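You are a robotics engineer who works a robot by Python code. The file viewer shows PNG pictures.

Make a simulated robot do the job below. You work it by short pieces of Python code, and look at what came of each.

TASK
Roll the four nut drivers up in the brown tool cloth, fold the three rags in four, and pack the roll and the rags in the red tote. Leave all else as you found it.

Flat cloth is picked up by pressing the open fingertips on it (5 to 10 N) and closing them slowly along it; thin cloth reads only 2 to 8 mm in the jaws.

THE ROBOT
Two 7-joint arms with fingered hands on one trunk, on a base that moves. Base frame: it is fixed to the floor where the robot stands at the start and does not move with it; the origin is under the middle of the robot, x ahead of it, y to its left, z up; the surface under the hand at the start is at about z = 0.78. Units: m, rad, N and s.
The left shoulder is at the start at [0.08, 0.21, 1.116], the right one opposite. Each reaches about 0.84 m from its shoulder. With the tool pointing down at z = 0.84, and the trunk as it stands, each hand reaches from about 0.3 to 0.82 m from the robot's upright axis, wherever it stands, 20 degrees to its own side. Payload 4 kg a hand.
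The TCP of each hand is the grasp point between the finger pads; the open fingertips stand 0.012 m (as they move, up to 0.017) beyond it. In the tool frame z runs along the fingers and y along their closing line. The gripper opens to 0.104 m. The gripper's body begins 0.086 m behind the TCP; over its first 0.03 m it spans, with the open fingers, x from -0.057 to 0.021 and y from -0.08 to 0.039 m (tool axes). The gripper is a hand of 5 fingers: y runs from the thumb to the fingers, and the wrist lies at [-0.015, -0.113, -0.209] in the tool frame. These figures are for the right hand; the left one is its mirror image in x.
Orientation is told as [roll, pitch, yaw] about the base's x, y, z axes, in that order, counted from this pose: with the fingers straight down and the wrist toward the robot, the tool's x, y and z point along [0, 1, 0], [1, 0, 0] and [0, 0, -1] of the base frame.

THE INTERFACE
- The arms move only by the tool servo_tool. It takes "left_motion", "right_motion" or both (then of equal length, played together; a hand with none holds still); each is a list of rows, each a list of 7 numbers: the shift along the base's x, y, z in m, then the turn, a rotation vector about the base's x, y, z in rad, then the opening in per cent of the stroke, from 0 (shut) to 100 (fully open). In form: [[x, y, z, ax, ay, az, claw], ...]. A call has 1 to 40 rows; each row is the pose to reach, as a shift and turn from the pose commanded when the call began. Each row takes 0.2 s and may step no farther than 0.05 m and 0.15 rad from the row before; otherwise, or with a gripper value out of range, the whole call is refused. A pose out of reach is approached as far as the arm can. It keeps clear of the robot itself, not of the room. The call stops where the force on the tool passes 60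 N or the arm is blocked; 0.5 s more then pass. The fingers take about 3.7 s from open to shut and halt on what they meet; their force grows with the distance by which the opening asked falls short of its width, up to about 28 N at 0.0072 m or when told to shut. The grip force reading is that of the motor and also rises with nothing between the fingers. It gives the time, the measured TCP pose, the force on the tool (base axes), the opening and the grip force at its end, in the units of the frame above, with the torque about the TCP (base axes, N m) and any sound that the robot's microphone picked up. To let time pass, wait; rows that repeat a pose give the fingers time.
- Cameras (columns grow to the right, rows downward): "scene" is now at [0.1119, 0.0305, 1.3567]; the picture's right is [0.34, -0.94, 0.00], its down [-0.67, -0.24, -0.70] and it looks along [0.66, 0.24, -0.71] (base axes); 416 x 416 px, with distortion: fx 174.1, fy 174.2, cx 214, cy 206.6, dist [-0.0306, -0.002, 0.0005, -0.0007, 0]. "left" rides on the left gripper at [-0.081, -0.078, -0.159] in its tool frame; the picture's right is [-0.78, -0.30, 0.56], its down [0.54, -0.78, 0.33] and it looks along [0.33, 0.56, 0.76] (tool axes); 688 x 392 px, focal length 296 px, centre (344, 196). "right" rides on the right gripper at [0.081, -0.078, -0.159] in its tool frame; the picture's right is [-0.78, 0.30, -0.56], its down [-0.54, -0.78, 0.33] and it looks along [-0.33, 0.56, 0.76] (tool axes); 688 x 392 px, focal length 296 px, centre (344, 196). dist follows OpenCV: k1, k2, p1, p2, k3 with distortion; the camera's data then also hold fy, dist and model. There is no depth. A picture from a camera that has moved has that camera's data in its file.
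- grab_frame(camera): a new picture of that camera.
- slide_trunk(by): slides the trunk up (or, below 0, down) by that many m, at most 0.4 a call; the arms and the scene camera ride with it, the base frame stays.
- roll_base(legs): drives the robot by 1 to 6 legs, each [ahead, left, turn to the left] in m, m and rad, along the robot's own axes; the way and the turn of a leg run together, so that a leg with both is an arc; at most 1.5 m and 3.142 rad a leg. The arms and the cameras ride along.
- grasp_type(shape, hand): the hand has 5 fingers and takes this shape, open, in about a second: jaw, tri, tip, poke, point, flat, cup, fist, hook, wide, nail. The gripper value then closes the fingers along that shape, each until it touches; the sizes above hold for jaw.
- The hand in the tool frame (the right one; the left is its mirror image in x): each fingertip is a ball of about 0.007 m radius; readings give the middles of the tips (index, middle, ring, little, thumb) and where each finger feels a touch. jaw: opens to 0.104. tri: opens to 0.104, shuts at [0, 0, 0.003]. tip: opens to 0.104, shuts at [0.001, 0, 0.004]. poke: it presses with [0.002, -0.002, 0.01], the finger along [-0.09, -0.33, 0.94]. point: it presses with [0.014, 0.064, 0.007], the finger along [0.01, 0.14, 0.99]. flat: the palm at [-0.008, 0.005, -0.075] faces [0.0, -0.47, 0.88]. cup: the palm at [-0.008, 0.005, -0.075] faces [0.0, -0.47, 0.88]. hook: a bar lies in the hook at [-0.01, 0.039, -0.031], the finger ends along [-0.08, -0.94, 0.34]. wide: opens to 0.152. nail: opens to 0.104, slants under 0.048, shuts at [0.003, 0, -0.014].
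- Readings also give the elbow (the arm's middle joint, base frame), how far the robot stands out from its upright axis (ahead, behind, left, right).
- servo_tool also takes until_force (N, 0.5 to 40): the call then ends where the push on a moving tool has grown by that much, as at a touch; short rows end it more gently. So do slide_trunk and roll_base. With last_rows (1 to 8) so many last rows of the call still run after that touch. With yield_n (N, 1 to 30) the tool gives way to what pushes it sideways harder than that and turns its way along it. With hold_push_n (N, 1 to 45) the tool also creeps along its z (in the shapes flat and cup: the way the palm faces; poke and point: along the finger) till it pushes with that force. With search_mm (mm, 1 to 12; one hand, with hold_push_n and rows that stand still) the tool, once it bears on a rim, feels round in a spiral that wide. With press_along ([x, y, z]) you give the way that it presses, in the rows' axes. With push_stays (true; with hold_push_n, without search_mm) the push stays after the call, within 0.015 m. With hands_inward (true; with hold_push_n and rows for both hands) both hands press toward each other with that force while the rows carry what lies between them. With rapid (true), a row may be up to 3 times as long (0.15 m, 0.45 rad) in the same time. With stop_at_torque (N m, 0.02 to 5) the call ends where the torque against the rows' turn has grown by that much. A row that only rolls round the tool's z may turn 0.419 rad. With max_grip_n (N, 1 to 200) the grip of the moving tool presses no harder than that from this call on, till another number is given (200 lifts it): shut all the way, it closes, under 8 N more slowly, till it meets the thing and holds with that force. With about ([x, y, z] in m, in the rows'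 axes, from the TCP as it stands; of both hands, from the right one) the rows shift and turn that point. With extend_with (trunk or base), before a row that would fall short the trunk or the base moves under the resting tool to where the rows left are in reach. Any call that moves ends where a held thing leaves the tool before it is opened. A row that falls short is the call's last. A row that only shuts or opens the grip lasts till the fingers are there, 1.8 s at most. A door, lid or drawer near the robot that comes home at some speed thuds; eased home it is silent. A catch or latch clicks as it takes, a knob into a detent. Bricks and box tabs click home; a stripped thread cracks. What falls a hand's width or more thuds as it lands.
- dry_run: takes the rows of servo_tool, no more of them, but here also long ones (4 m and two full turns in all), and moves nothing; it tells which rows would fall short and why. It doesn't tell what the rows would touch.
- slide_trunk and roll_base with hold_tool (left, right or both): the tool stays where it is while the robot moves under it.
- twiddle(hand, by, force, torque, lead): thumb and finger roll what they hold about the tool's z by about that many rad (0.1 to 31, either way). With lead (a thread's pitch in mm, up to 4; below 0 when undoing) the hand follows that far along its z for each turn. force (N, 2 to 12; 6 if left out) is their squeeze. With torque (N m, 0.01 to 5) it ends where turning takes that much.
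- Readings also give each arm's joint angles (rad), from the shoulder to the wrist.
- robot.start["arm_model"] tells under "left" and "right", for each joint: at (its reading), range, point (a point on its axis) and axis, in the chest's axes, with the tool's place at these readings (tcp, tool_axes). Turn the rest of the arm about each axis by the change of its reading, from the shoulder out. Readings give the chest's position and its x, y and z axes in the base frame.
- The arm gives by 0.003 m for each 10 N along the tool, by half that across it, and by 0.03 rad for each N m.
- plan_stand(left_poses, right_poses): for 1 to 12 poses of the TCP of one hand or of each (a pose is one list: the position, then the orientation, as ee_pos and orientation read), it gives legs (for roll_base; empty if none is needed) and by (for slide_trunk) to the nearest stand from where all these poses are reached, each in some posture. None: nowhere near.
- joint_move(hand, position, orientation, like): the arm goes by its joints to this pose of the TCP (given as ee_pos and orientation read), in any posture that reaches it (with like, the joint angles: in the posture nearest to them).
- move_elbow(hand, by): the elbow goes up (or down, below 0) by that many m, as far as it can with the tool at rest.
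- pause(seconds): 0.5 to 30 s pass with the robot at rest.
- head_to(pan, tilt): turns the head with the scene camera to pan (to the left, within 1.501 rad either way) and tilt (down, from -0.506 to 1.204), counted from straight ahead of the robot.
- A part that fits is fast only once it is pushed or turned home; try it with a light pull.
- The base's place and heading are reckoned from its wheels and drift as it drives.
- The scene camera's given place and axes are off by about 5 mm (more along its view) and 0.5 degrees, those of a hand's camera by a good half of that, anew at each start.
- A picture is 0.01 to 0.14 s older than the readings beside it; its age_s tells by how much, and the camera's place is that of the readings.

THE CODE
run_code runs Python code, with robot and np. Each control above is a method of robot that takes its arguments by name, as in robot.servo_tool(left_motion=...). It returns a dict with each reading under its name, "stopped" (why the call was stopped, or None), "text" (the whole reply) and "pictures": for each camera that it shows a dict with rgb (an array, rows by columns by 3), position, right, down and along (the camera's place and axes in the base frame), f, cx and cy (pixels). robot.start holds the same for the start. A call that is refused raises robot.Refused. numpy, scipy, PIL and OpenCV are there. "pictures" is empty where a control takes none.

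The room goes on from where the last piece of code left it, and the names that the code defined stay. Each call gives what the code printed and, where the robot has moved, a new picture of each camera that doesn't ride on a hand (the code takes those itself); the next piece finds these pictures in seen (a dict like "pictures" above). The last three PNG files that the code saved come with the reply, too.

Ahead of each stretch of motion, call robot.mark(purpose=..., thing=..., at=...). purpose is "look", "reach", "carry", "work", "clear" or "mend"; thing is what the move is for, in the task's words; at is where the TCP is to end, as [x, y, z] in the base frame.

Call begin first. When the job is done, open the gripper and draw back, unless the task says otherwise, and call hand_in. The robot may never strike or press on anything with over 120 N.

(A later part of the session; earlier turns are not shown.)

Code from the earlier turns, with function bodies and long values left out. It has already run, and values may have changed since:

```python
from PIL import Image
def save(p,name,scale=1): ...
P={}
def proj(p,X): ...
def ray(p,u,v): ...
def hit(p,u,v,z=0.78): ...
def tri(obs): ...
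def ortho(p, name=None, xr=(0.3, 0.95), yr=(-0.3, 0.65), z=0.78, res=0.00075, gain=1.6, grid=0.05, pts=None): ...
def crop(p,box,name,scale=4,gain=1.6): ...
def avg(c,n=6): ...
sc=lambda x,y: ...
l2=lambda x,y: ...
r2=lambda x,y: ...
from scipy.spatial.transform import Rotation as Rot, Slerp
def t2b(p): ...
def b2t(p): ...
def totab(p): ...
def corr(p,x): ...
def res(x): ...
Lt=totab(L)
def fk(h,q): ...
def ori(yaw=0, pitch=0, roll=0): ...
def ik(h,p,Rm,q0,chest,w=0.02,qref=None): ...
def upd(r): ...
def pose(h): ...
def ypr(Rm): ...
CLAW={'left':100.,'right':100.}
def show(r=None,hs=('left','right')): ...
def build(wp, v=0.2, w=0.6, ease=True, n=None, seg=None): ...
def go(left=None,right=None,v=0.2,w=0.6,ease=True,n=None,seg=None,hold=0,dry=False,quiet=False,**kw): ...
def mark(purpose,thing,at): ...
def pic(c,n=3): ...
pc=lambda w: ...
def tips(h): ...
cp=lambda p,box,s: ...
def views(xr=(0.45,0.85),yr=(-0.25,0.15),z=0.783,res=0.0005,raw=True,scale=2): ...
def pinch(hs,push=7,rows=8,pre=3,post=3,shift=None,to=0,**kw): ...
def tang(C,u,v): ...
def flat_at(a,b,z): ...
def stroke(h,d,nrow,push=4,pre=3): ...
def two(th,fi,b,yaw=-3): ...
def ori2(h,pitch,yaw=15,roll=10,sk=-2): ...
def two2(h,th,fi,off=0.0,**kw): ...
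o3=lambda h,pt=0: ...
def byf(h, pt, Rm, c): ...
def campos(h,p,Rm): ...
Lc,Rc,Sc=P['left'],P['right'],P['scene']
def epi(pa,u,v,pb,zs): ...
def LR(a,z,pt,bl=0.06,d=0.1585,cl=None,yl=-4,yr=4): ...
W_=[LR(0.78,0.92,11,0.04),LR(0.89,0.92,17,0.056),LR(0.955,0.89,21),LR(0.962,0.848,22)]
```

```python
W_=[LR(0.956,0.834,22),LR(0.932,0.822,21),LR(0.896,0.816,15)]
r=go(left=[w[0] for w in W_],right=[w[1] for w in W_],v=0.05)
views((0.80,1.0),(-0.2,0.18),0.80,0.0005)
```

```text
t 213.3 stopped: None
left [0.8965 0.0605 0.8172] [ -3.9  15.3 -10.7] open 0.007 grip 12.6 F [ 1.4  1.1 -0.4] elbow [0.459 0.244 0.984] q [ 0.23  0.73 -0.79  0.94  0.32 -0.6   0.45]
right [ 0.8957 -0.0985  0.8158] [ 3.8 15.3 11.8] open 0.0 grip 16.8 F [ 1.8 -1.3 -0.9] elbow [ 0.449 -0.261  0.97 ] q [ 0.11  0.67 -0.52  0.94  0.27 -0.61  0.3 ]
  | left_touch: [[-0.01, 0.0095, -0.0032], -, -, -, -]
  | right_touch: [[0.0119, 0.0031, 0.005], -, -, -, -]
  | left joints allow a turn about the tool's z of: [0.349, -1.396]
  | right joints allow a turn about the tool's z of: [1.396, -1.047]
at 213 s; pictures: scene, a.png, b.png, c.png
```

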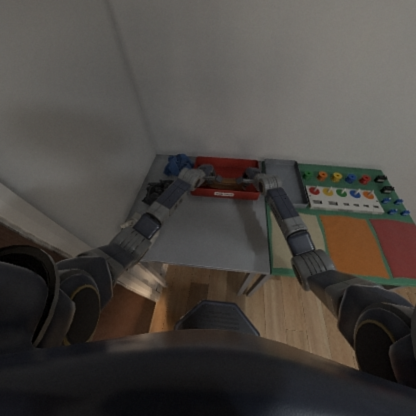

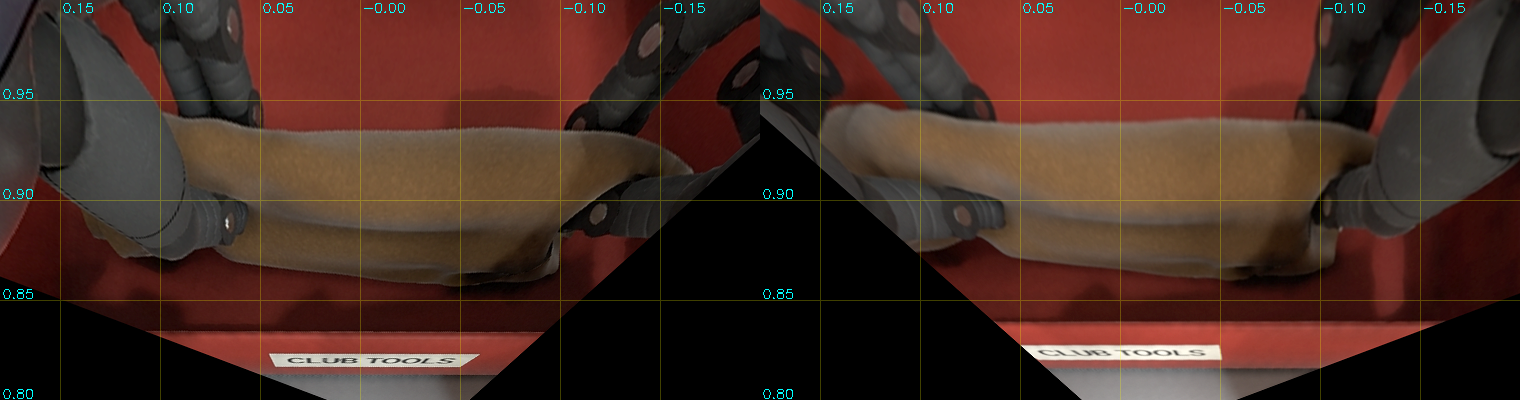

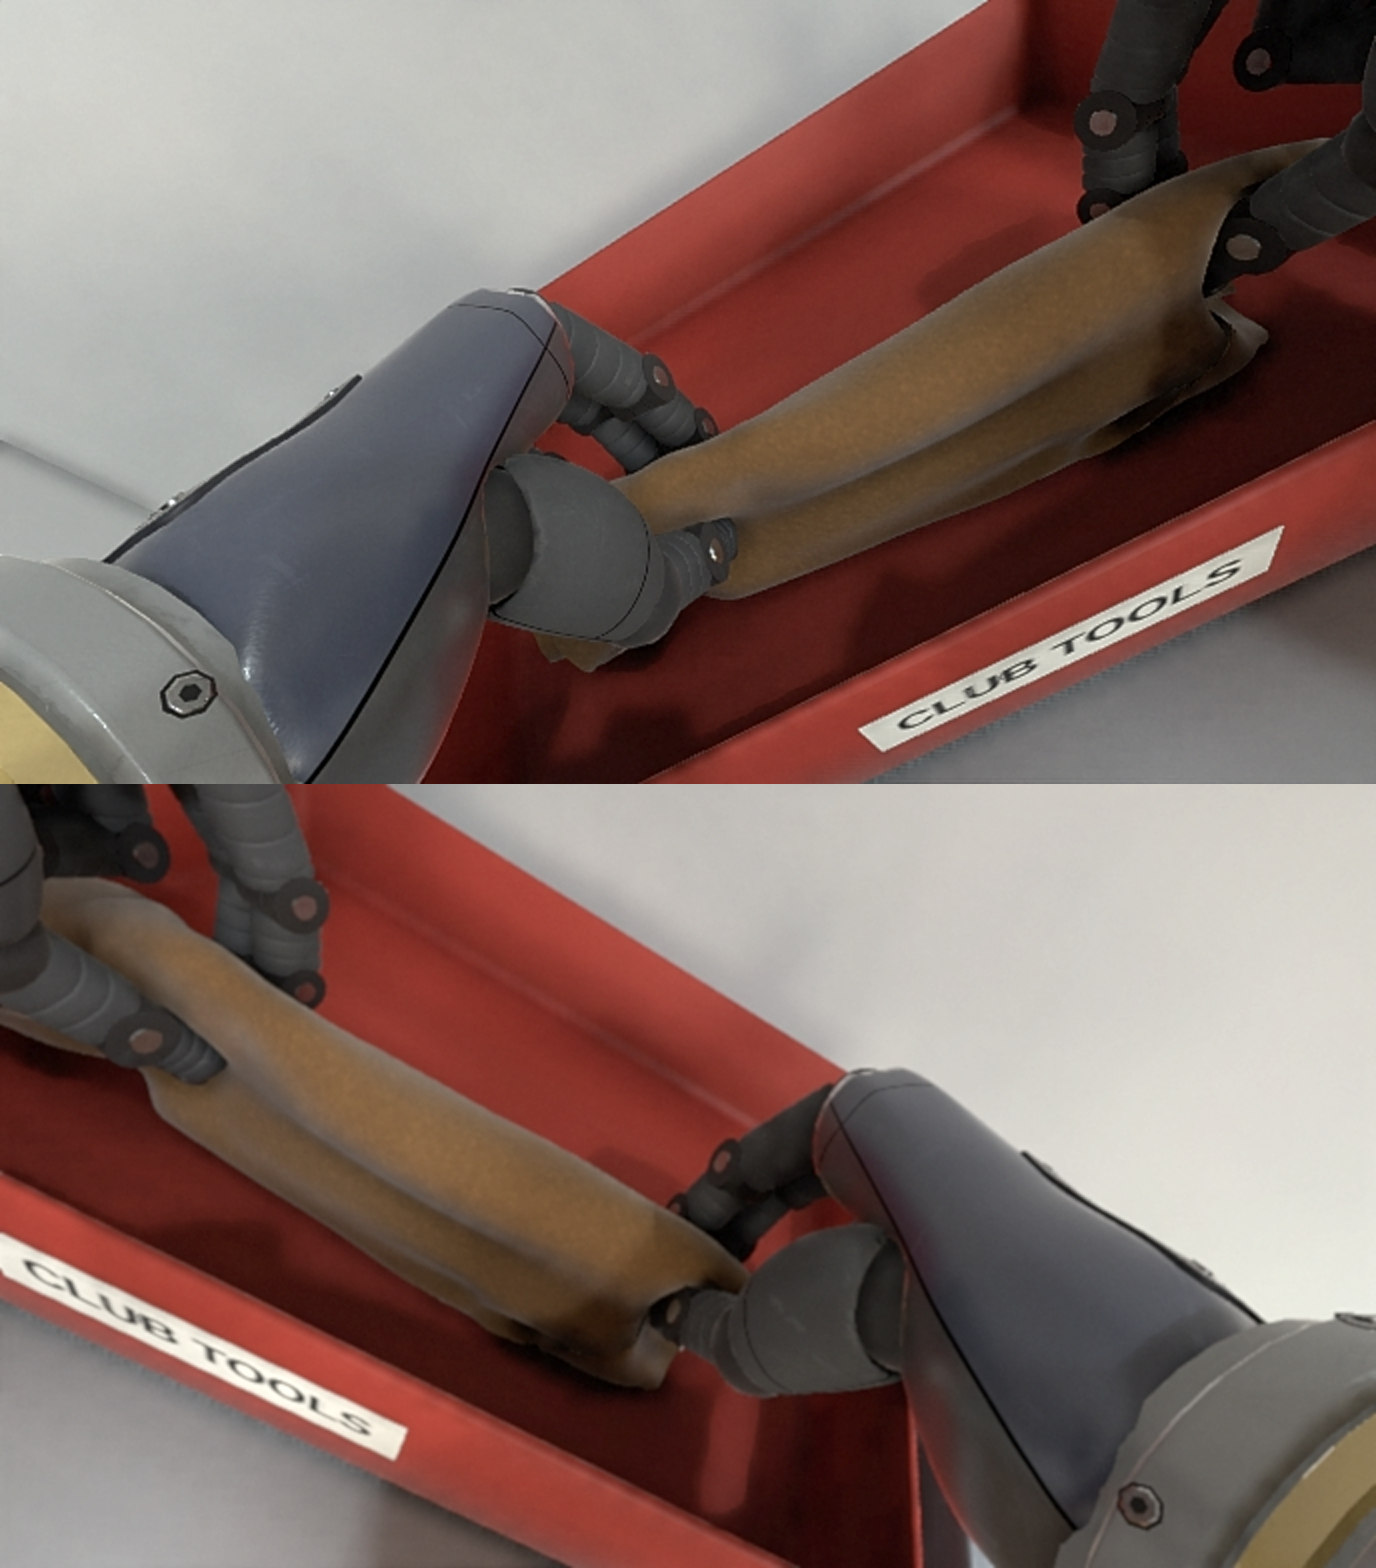

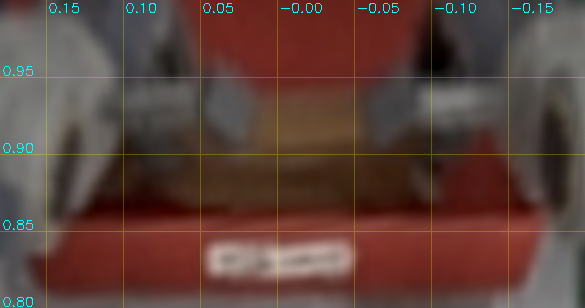

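```python
W_=[LR(0.882,0.812,10),LR(0.886,0.804,5)]
r=go(left=[w[0] for w in W_],right=[w[1] for w in W_],v=0.03,w=0.25)
views((0.80,1.0),(-0.2,0.18),0.80,0.0005)
```

```text
t 214.9 stopped: None
left [0.8866 0.0598 0.8113] [ -4.1   5.3 -11. ] open 0.0075 grip 12.1 F [-2.7  3.  12.5] elbow [0.48  0.241 1.002] q [ 0.19  0.82 -0.78  0.85  0.47 -0.76  0.38]
right [ 0.8854 -0.0987  0.8059] [ 3.9  5.  12.1] open 0.0 grip 15.3 F [ 0.7 -2.6  1. ] elbow [ 0.471 -0.258  0.988] q [ 0.08  0.77 -0.51  0.84  0.37 -0.78  0.27]
  | left_touch: [[-0.0099, 0.0087, -0.0039], -, -, -, -]
  | right_touch: [[0.0127, 0.0023, 0.0048], -, -, -, -]
  | left joints allow a turn about the tool's z of: [0.873, -1.222]
  | right joints allow a turn about the tool's z of: [1.222, -0.873]
at 215 s; pictures: scene, a.png, b.png, c.png
```

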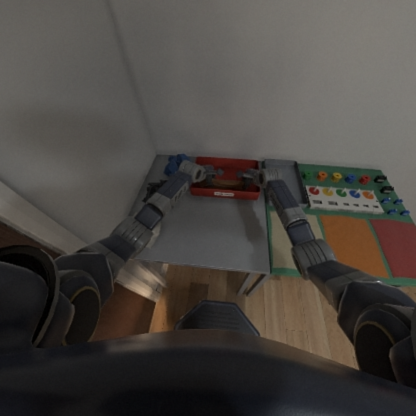

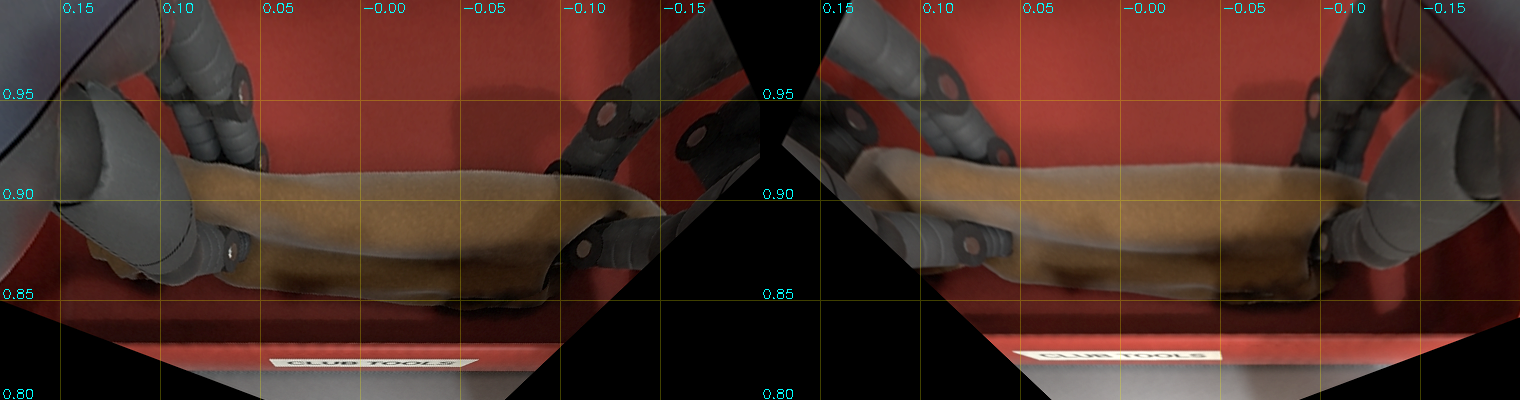

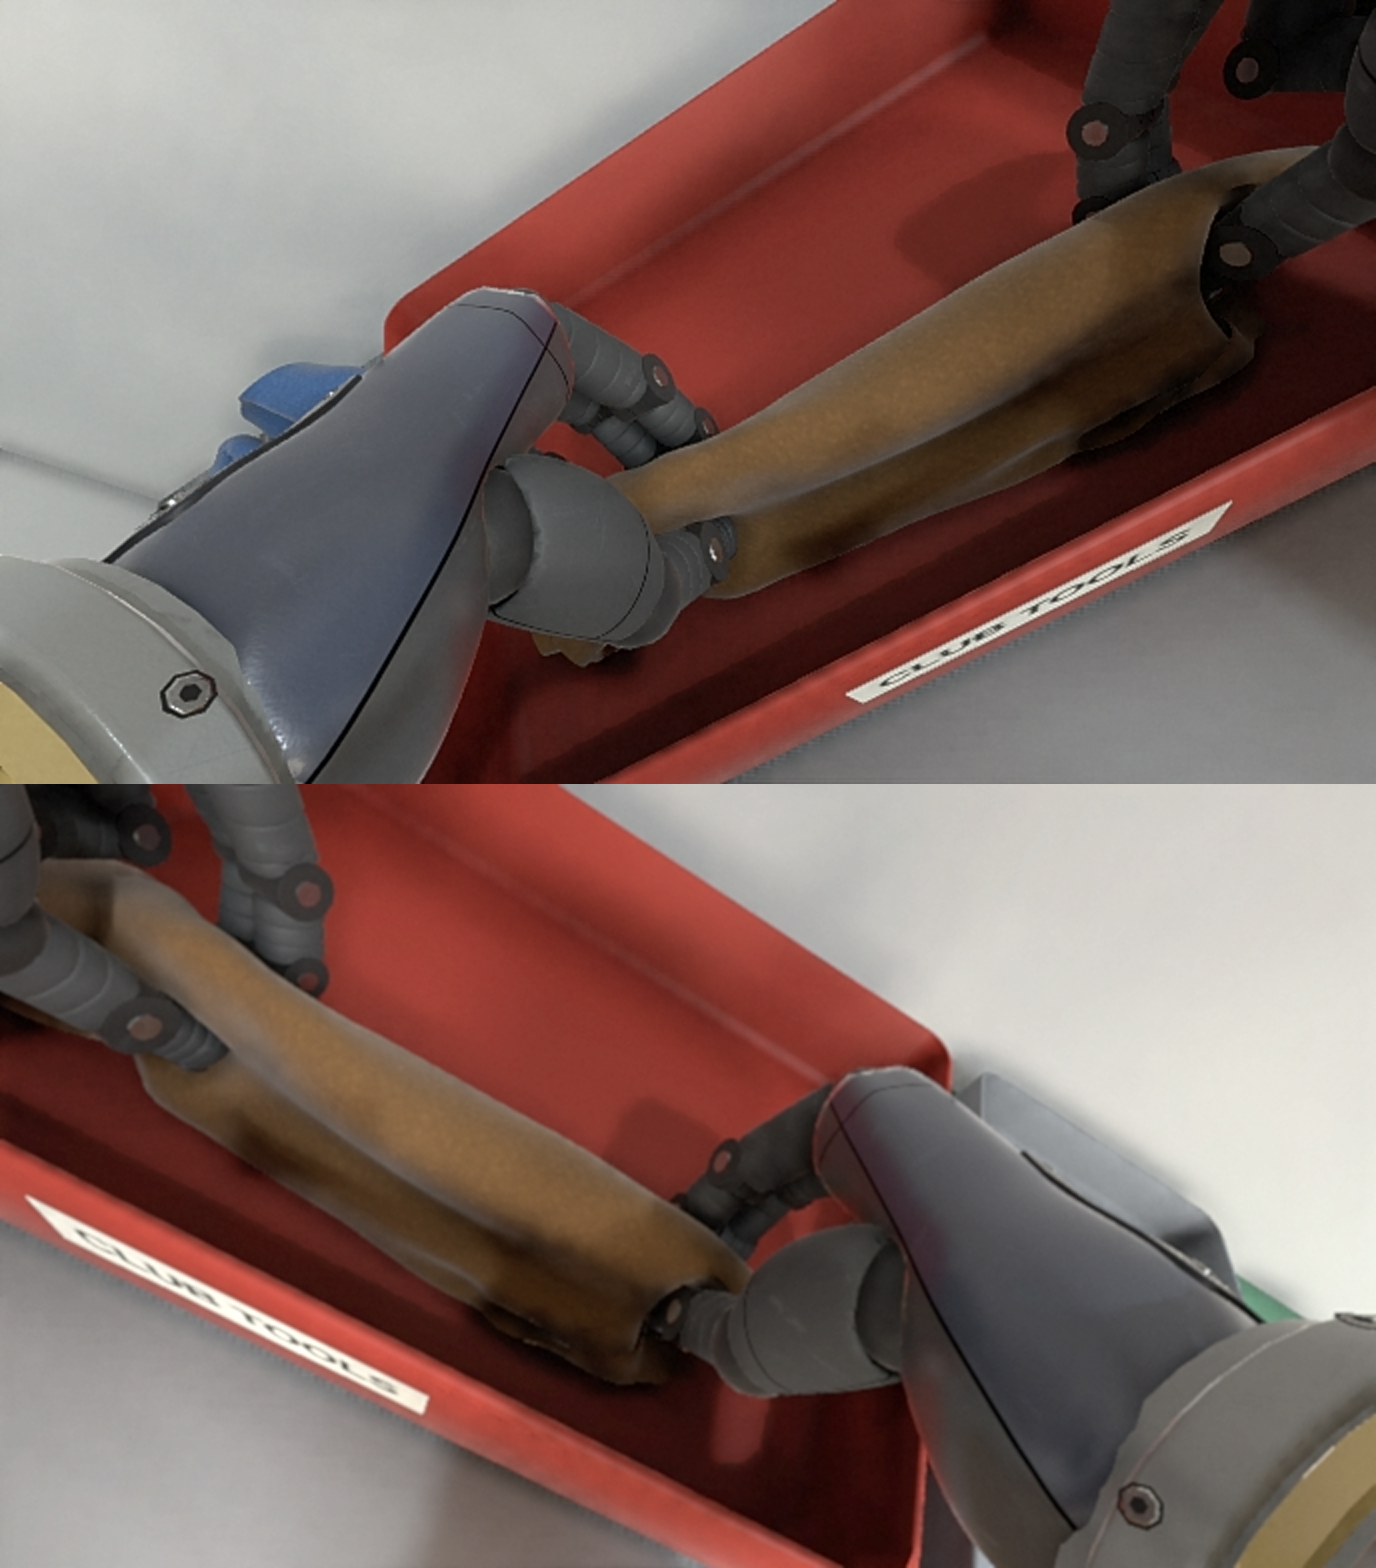

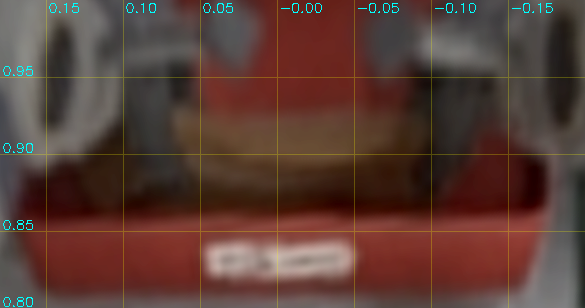

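```python
mark('clear','the roll',(0.88,0.06,0.89))
pl,Rl=pose('left');pr,Rr=pose('right')
r=go(left=[(pl+[0.004,0,0.005],None,20),(pl+[0.010,0,0.008],None,45),(pl+[0.008,0.002,0.04],None,50),(pl+[-0.01,0.02,0.085],None,50)],
     right=[(pr+[0.004,0,0.0],None,20),(pr+[0.010,0,0.003],None,45),(pr+[0.008,-0.002,0.04],None,50),(pr+[-0.01,-0.01,0.085],None,50)],seg=[0.9,1.0,0.6,0.6])
views((0.80,1.0),(-0.2,0.18),0.80,0.0005)
```

```text
t 218.8 stopped: None
left [0.8749 0.0792 0.8881] [ -4.1   4.8 -10.9] open 0.051 grip 0.0 F [-0.5 -1.3 -0.5] elbow [0.481 0.264 1.009] q [ 0.3   0.86 -0.78  1.11  0.49 -1.01  0.39]
right [ 0.8762 -0.1081  0.8889] [ 3.9  4.9 12.1] open 0.0513 grip 0.0 F [ 2.4  1.4 -1.3] elbow [ 0.475 -0.269  0.992] q [ 0.14  0.79 -0.49  1.1   0.35 -1.05  0.3 ]
  | left joints allow a turn about the tool's z of: [1.222, -1.571]
  | right joints allow a turn about the tool's z of: [1.571, -1.222]
at 219 s; pictures: scene, a.png, b.png, c.png
```

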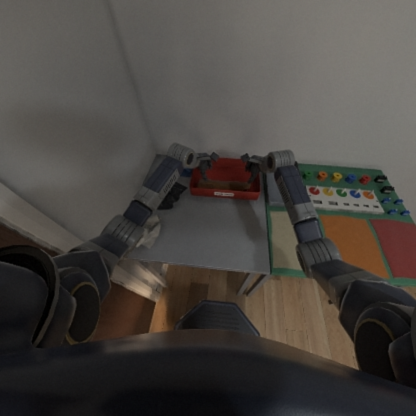

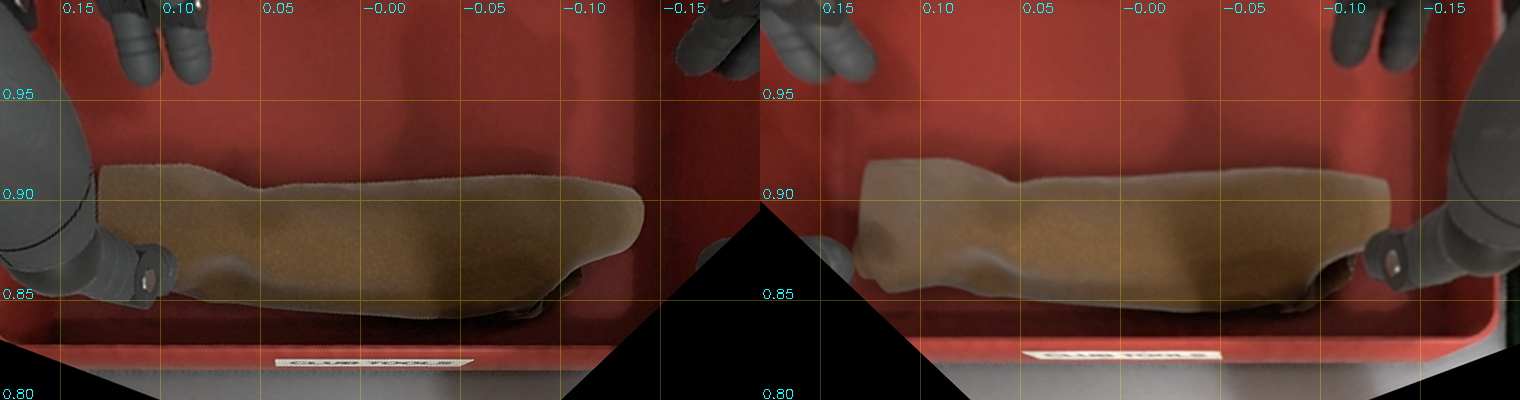

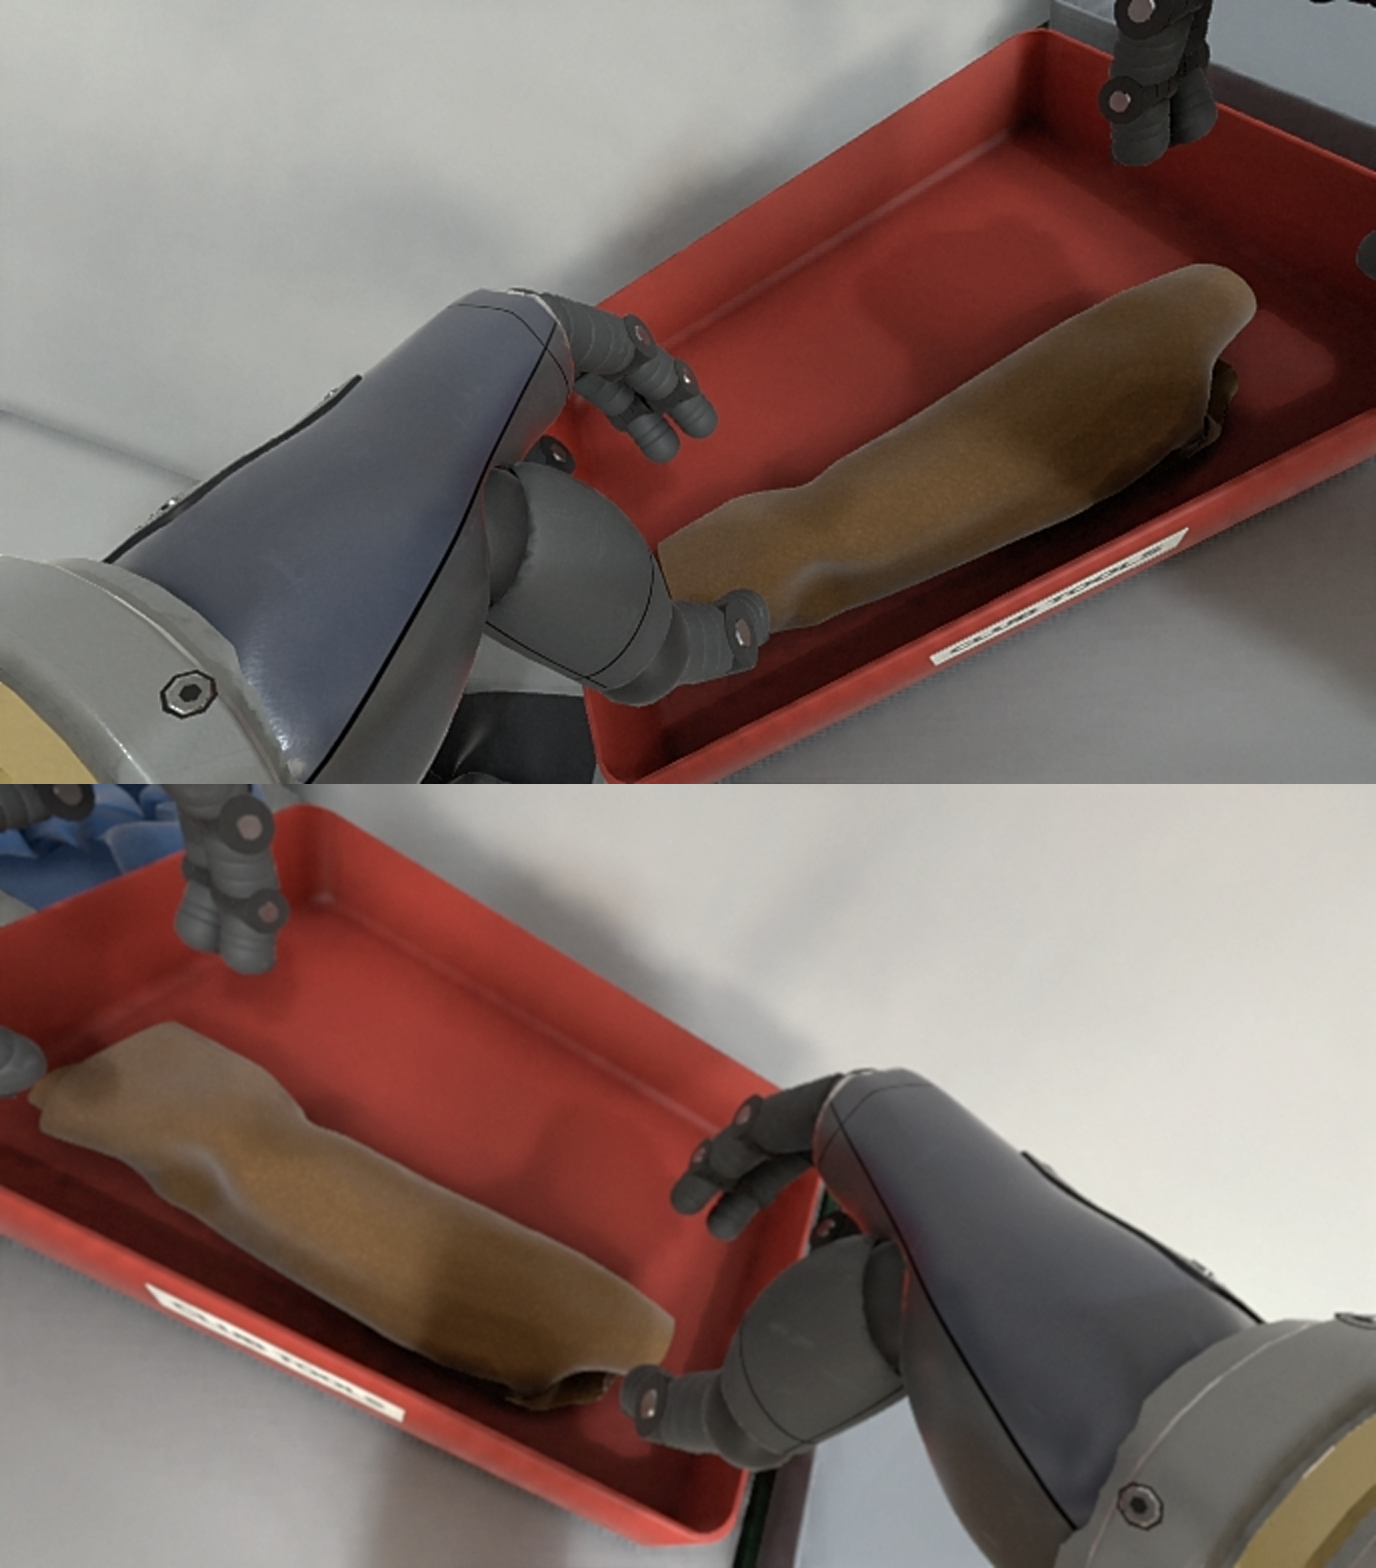

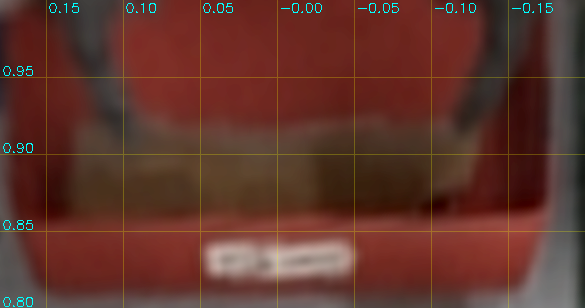

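```python
def cg(p,box,s,g=0.55):
    im=Image.fromarray(np.clip(p['rgb'],0,255).astype('uint8')).crop(box);im=im.resize((im.size[0]*s,im.size[1]*s),Image.BICUBIC)
    return np.clip(255*(np.array(im)/255.)**g,0,255).astype('uint8')
pic('left',8);pic('right',8)
Image.fromarray(np.hstack([cg(P['left'],(540,120,660,250),6,0.5),cg(P['right'],(230,220,350,350),6,0.5)])).save('a.png')
```

```text
at 219 s; pictures: a.png
```

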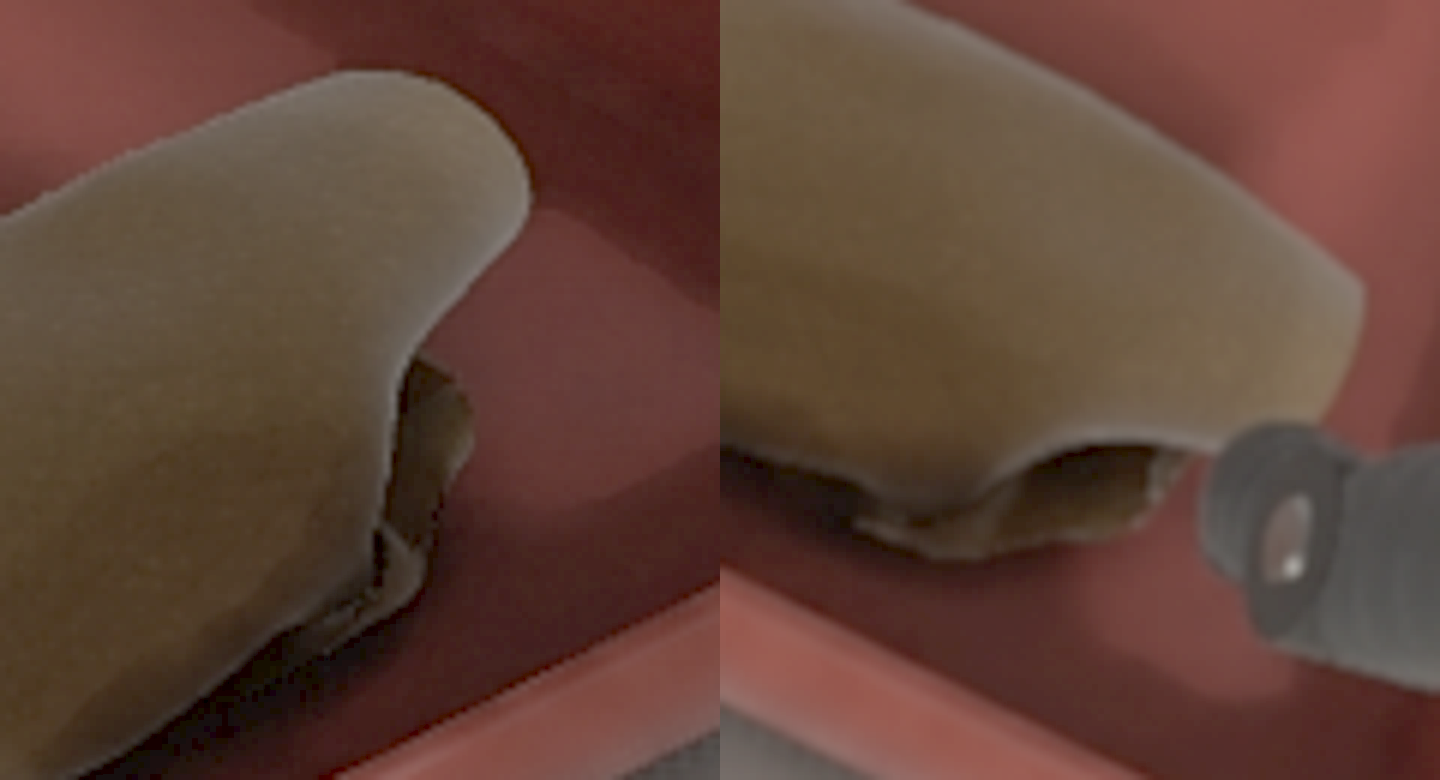

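```python
print(Lt['position'],Lt['rgb'].shape)
ortho(Lt,'a.png',(0.47,1.12),(0.12,0.46),z=0.785,res=0.0005,gain=2.0)
Image.fromarray(cg(Lt,(220,0,460,300),4,0.6)).save('b.png')
```

```text
[0.3869 0.248  1.0577] (392, 688, 3)
at 219 s; pictures: a.png, b.png
```

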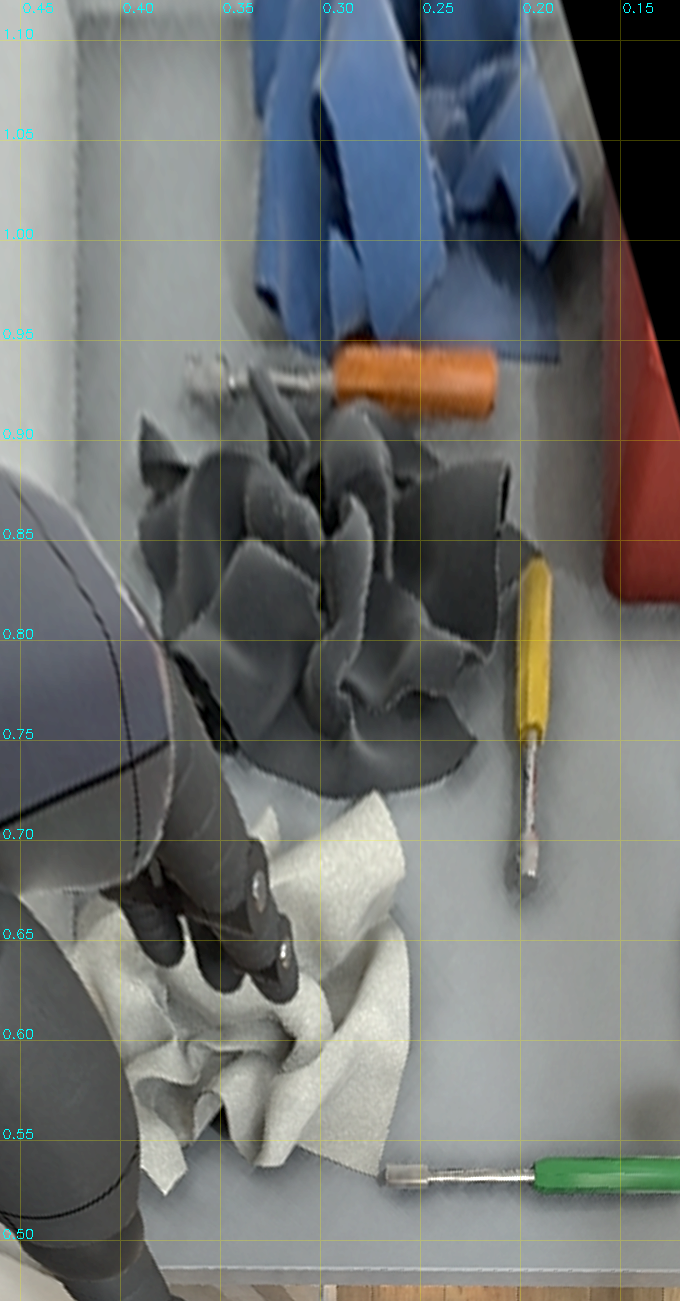

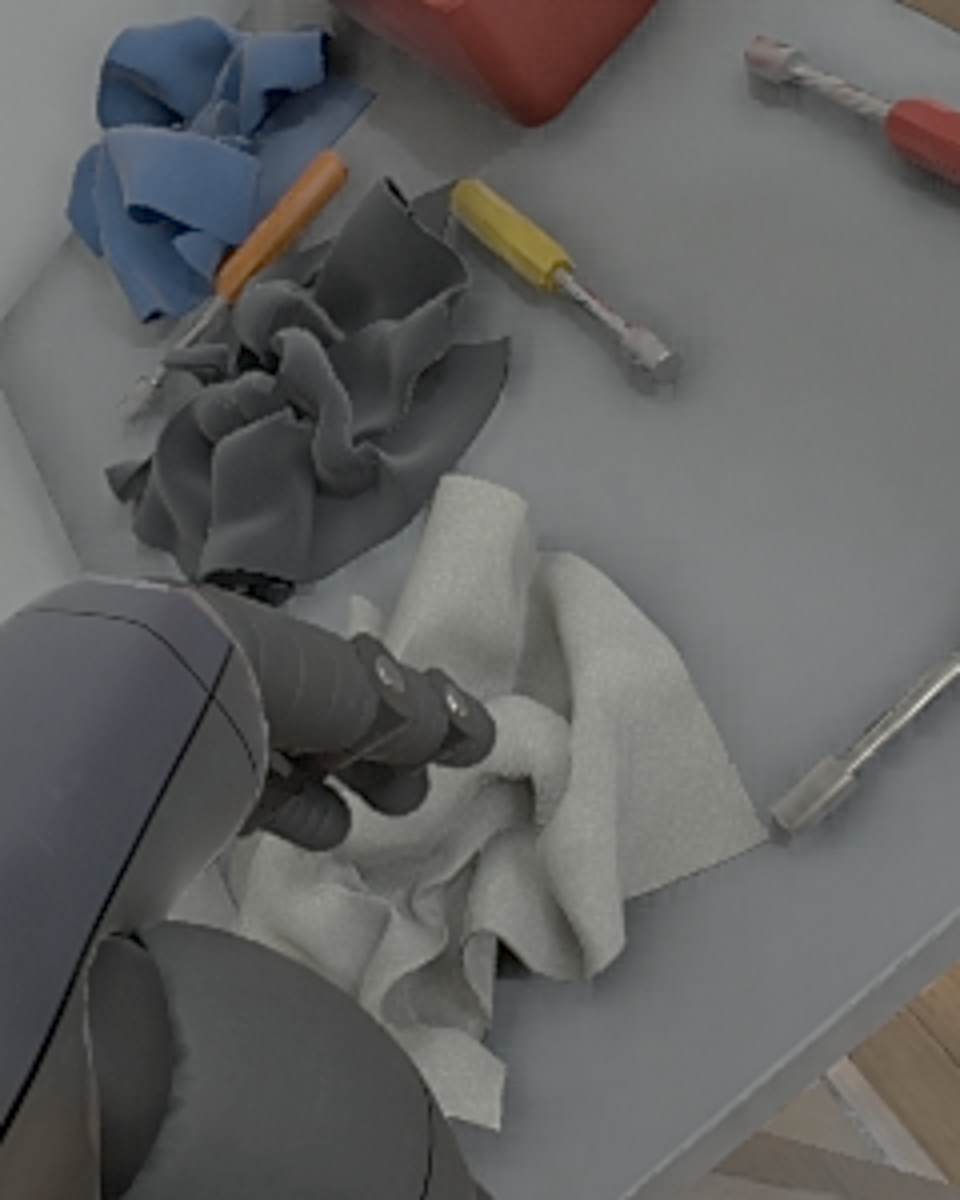

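```python
mark('reach','the white rag',(0.56,0.283,0.795))
wl=[(np.array([0.76,0.15,0.90]),ori(0,2,-5),40),(np.array([0.60,0.255,0.885]),ori(6,0,0),24),(np.array([0.562,0.275,0.86]),ori(10,0,0),22)]
wr=[(np.array([0.77,-0.15,0.905]),ori(12,2,6),42),(np.array([0.64,-0.225,0.905]),ori(26,0,0),30),(np.array([0.60,-0.25,0.90]),ori(30,0,0),28)]
r=go(left=wl,right=wr,v=0.2,dry=True)
r=go(left=wl,right=wr,v=0.2)
pic('left');pic('scene')
Image.fromarray(np.hstack([ortho(P['left'],None,(0.47,0.92),(0.15,0.45),z=0.785,res=0.0005,gain=1.4),ortho(P['scene'],None,(0.47,0.92),(0.15,0.45),z=0.785,res=0.0005,gain=2)])).save('a.png')
Image.fromarray(cg(P['left'],(0,0,688,392),2,0.8)).save('b.png')
```

```text
11 rows; every row is in reach
left fingertips at the last pose, as now bent (base frame): [[0.522, 0.394, 0.856], [0.517, 0.411, 0.856], [0.474, 0.41, 0.916], [0.468, 0.42, 0.922], [0.458, 0.377, 0.858]]
right fingertips at the last pose, as now bent (base frame): [[0.659, -0.086, 0.897], [0.67, -0.098, 0.897], [0.652, -0.137, 0.956], [0.658, -0.146, 0.962], [0.615, -0.137, 0.898]]
t 221.5 stopped: None
left [0.5623 0.2744 0.8602] [9.6 0.1 0. ] open 0.0212 grip 0.0 F [-0.4 -0.7  1.8] elbow [0.238 0.106 0.929] q [ 1.26 -0.25 -0.7   2.19  0.12 -1.41 -0.45]
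right [ 0.5995 -0.25    0.9004] [30.6  0.2  0. ] open 0.0299 grip 0.0 F [2.2 2.  0.9] elbow [ 0.287 -0.255  0.916] q [ 0.8   0.14 -0.47  2.09  0.54 -1.71 -0.64]
  | left joints allow a turn about the tool's z of: [4.014, -1.396]
  | right joints allow a turn about the tool's z of: [1.571, -3.491]
at 221 s; pictures: scene, a.png, b.png
```

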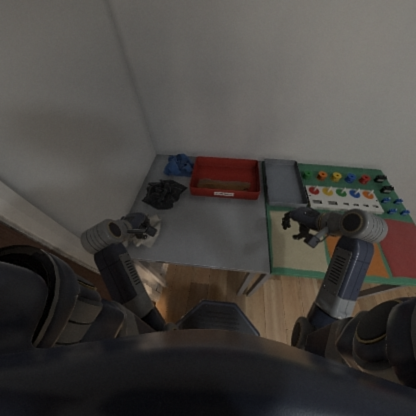

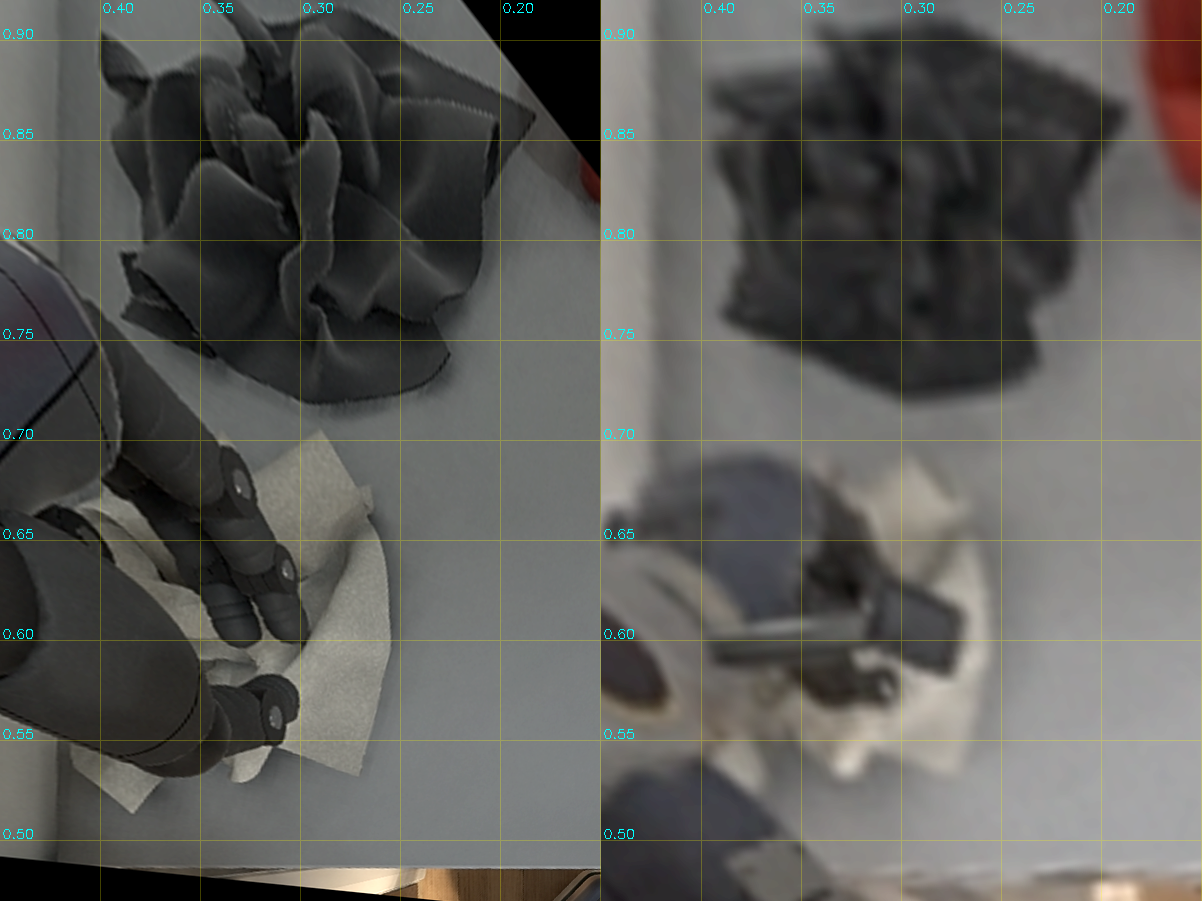

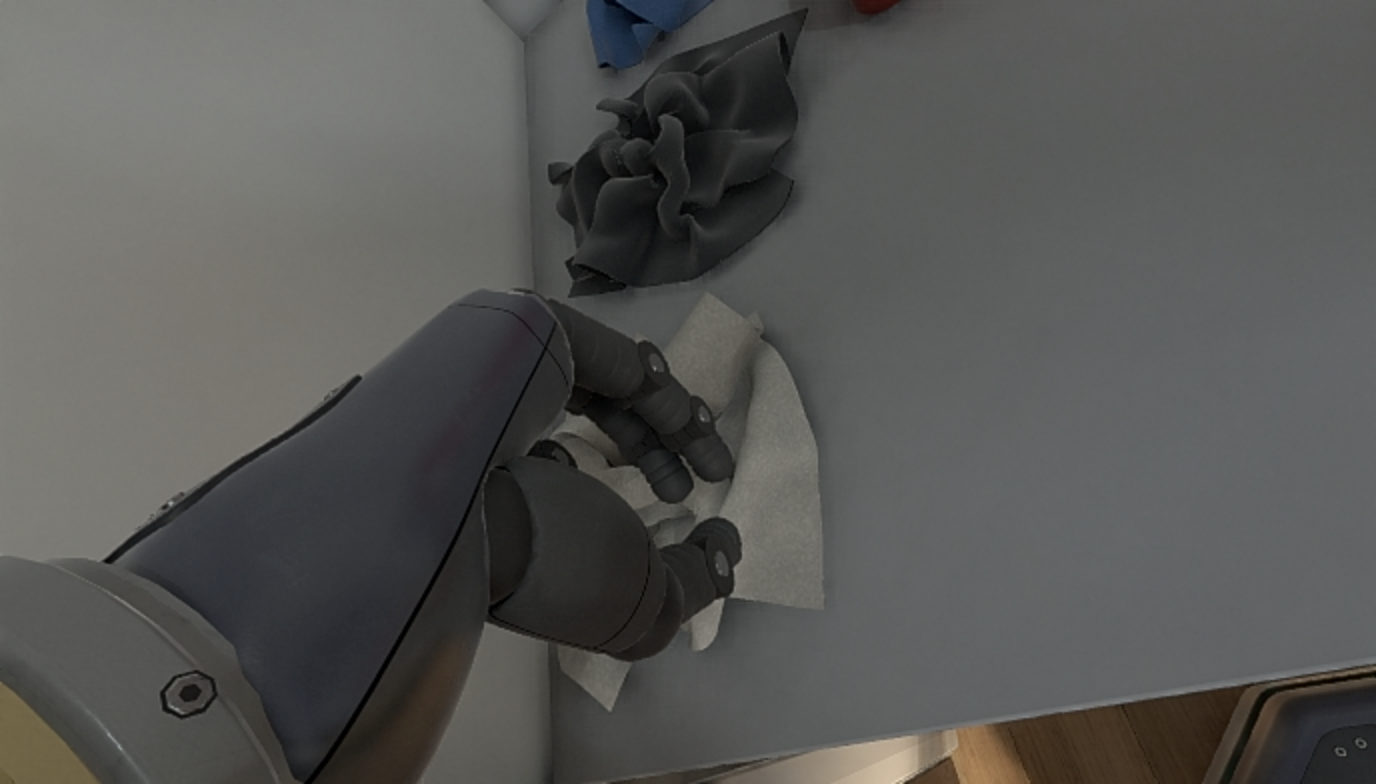

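```python
r=go(left=[(np.array([0.564,0.282,0.82]),ori(10,-1,0),22),(np.array([0.564,0.282,0.7945]),ori(10,-1,0),22)],v=0.1)
mark('work','the white rag',(0.62,-0.06,0.795))
def slide(h,pts,yaws=None,push=4,pre=2,v=0.1,**kw):
    p0,R0_=pose(h);ws=[]
    for i,q in enumerate(pts):
        Rm=None if yaws is None else Rot.from_euler('z',yaws[i],degrees=True).as_matrix()@R0_
        ws.append((np.array([q[0],q[1],p0[2]]),Rm,None))
    m=build({h:ws},v,0.5,True,None,None);k=h+'_motion'
    m[k]=[[0,0,0,0,0,0,CLAW[h]]]*pre+m[k]
    r=upd(robot.servo_tool(**m,hold_push_n=push,**kw));show(r,(h,));return r
r=slide('left',[(0.585,0.18),(0.605,0.07)],[-8,-16])
def look(xr=(0.47,0.85),yr=(-0.22,0.43),z=0.785,res=0.0006,cams=('left','scene'),gain=1.4,g=0.8):
    for c in('scene','left','right'): pic(c)
    Image.fromarray(np.vstack([ortho(P[c],None,xr,yr,z=z,res=res,gain=gain*(1.4 if c=='scene' else 1)) for c in cams])).save('a.png')
    Image.fromarray(np.vstack([cg(P[c],(0,0,688,392),2,g) for c in('left','right')])).save('b.png')
look()
```

```text
t 222.8 stopped: None
left [0.5641 0.282  0.7959] [10.2 -1.   0.1] open 0.0226 grip 0.0 F [0.2 0.3 3.2] elbow [0.231 0.086 0.936] q [ 1.25 -0.32 -0.6   2.01  0.14 -1.2  -0.56]
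  | left joints allow a turn about the tool's z of: [3.84, -1.396]
t 226.1 stopped: None
left [0.6048 0.0696 0.7938] [-5.9 -1.  -0.1] open 0.0235 grip 0.1 F [-1.1  0.2  3.3] elbow [0.202 0.085 0.943] q [ 1.08 -0.4  -1.16  1.9  -0.29 -1.09 -0.13]
  | left joints allow a turn about the tool's z of: [4.014, -1.92]
at 226 s; pictures: scene, a.png, b.png
```

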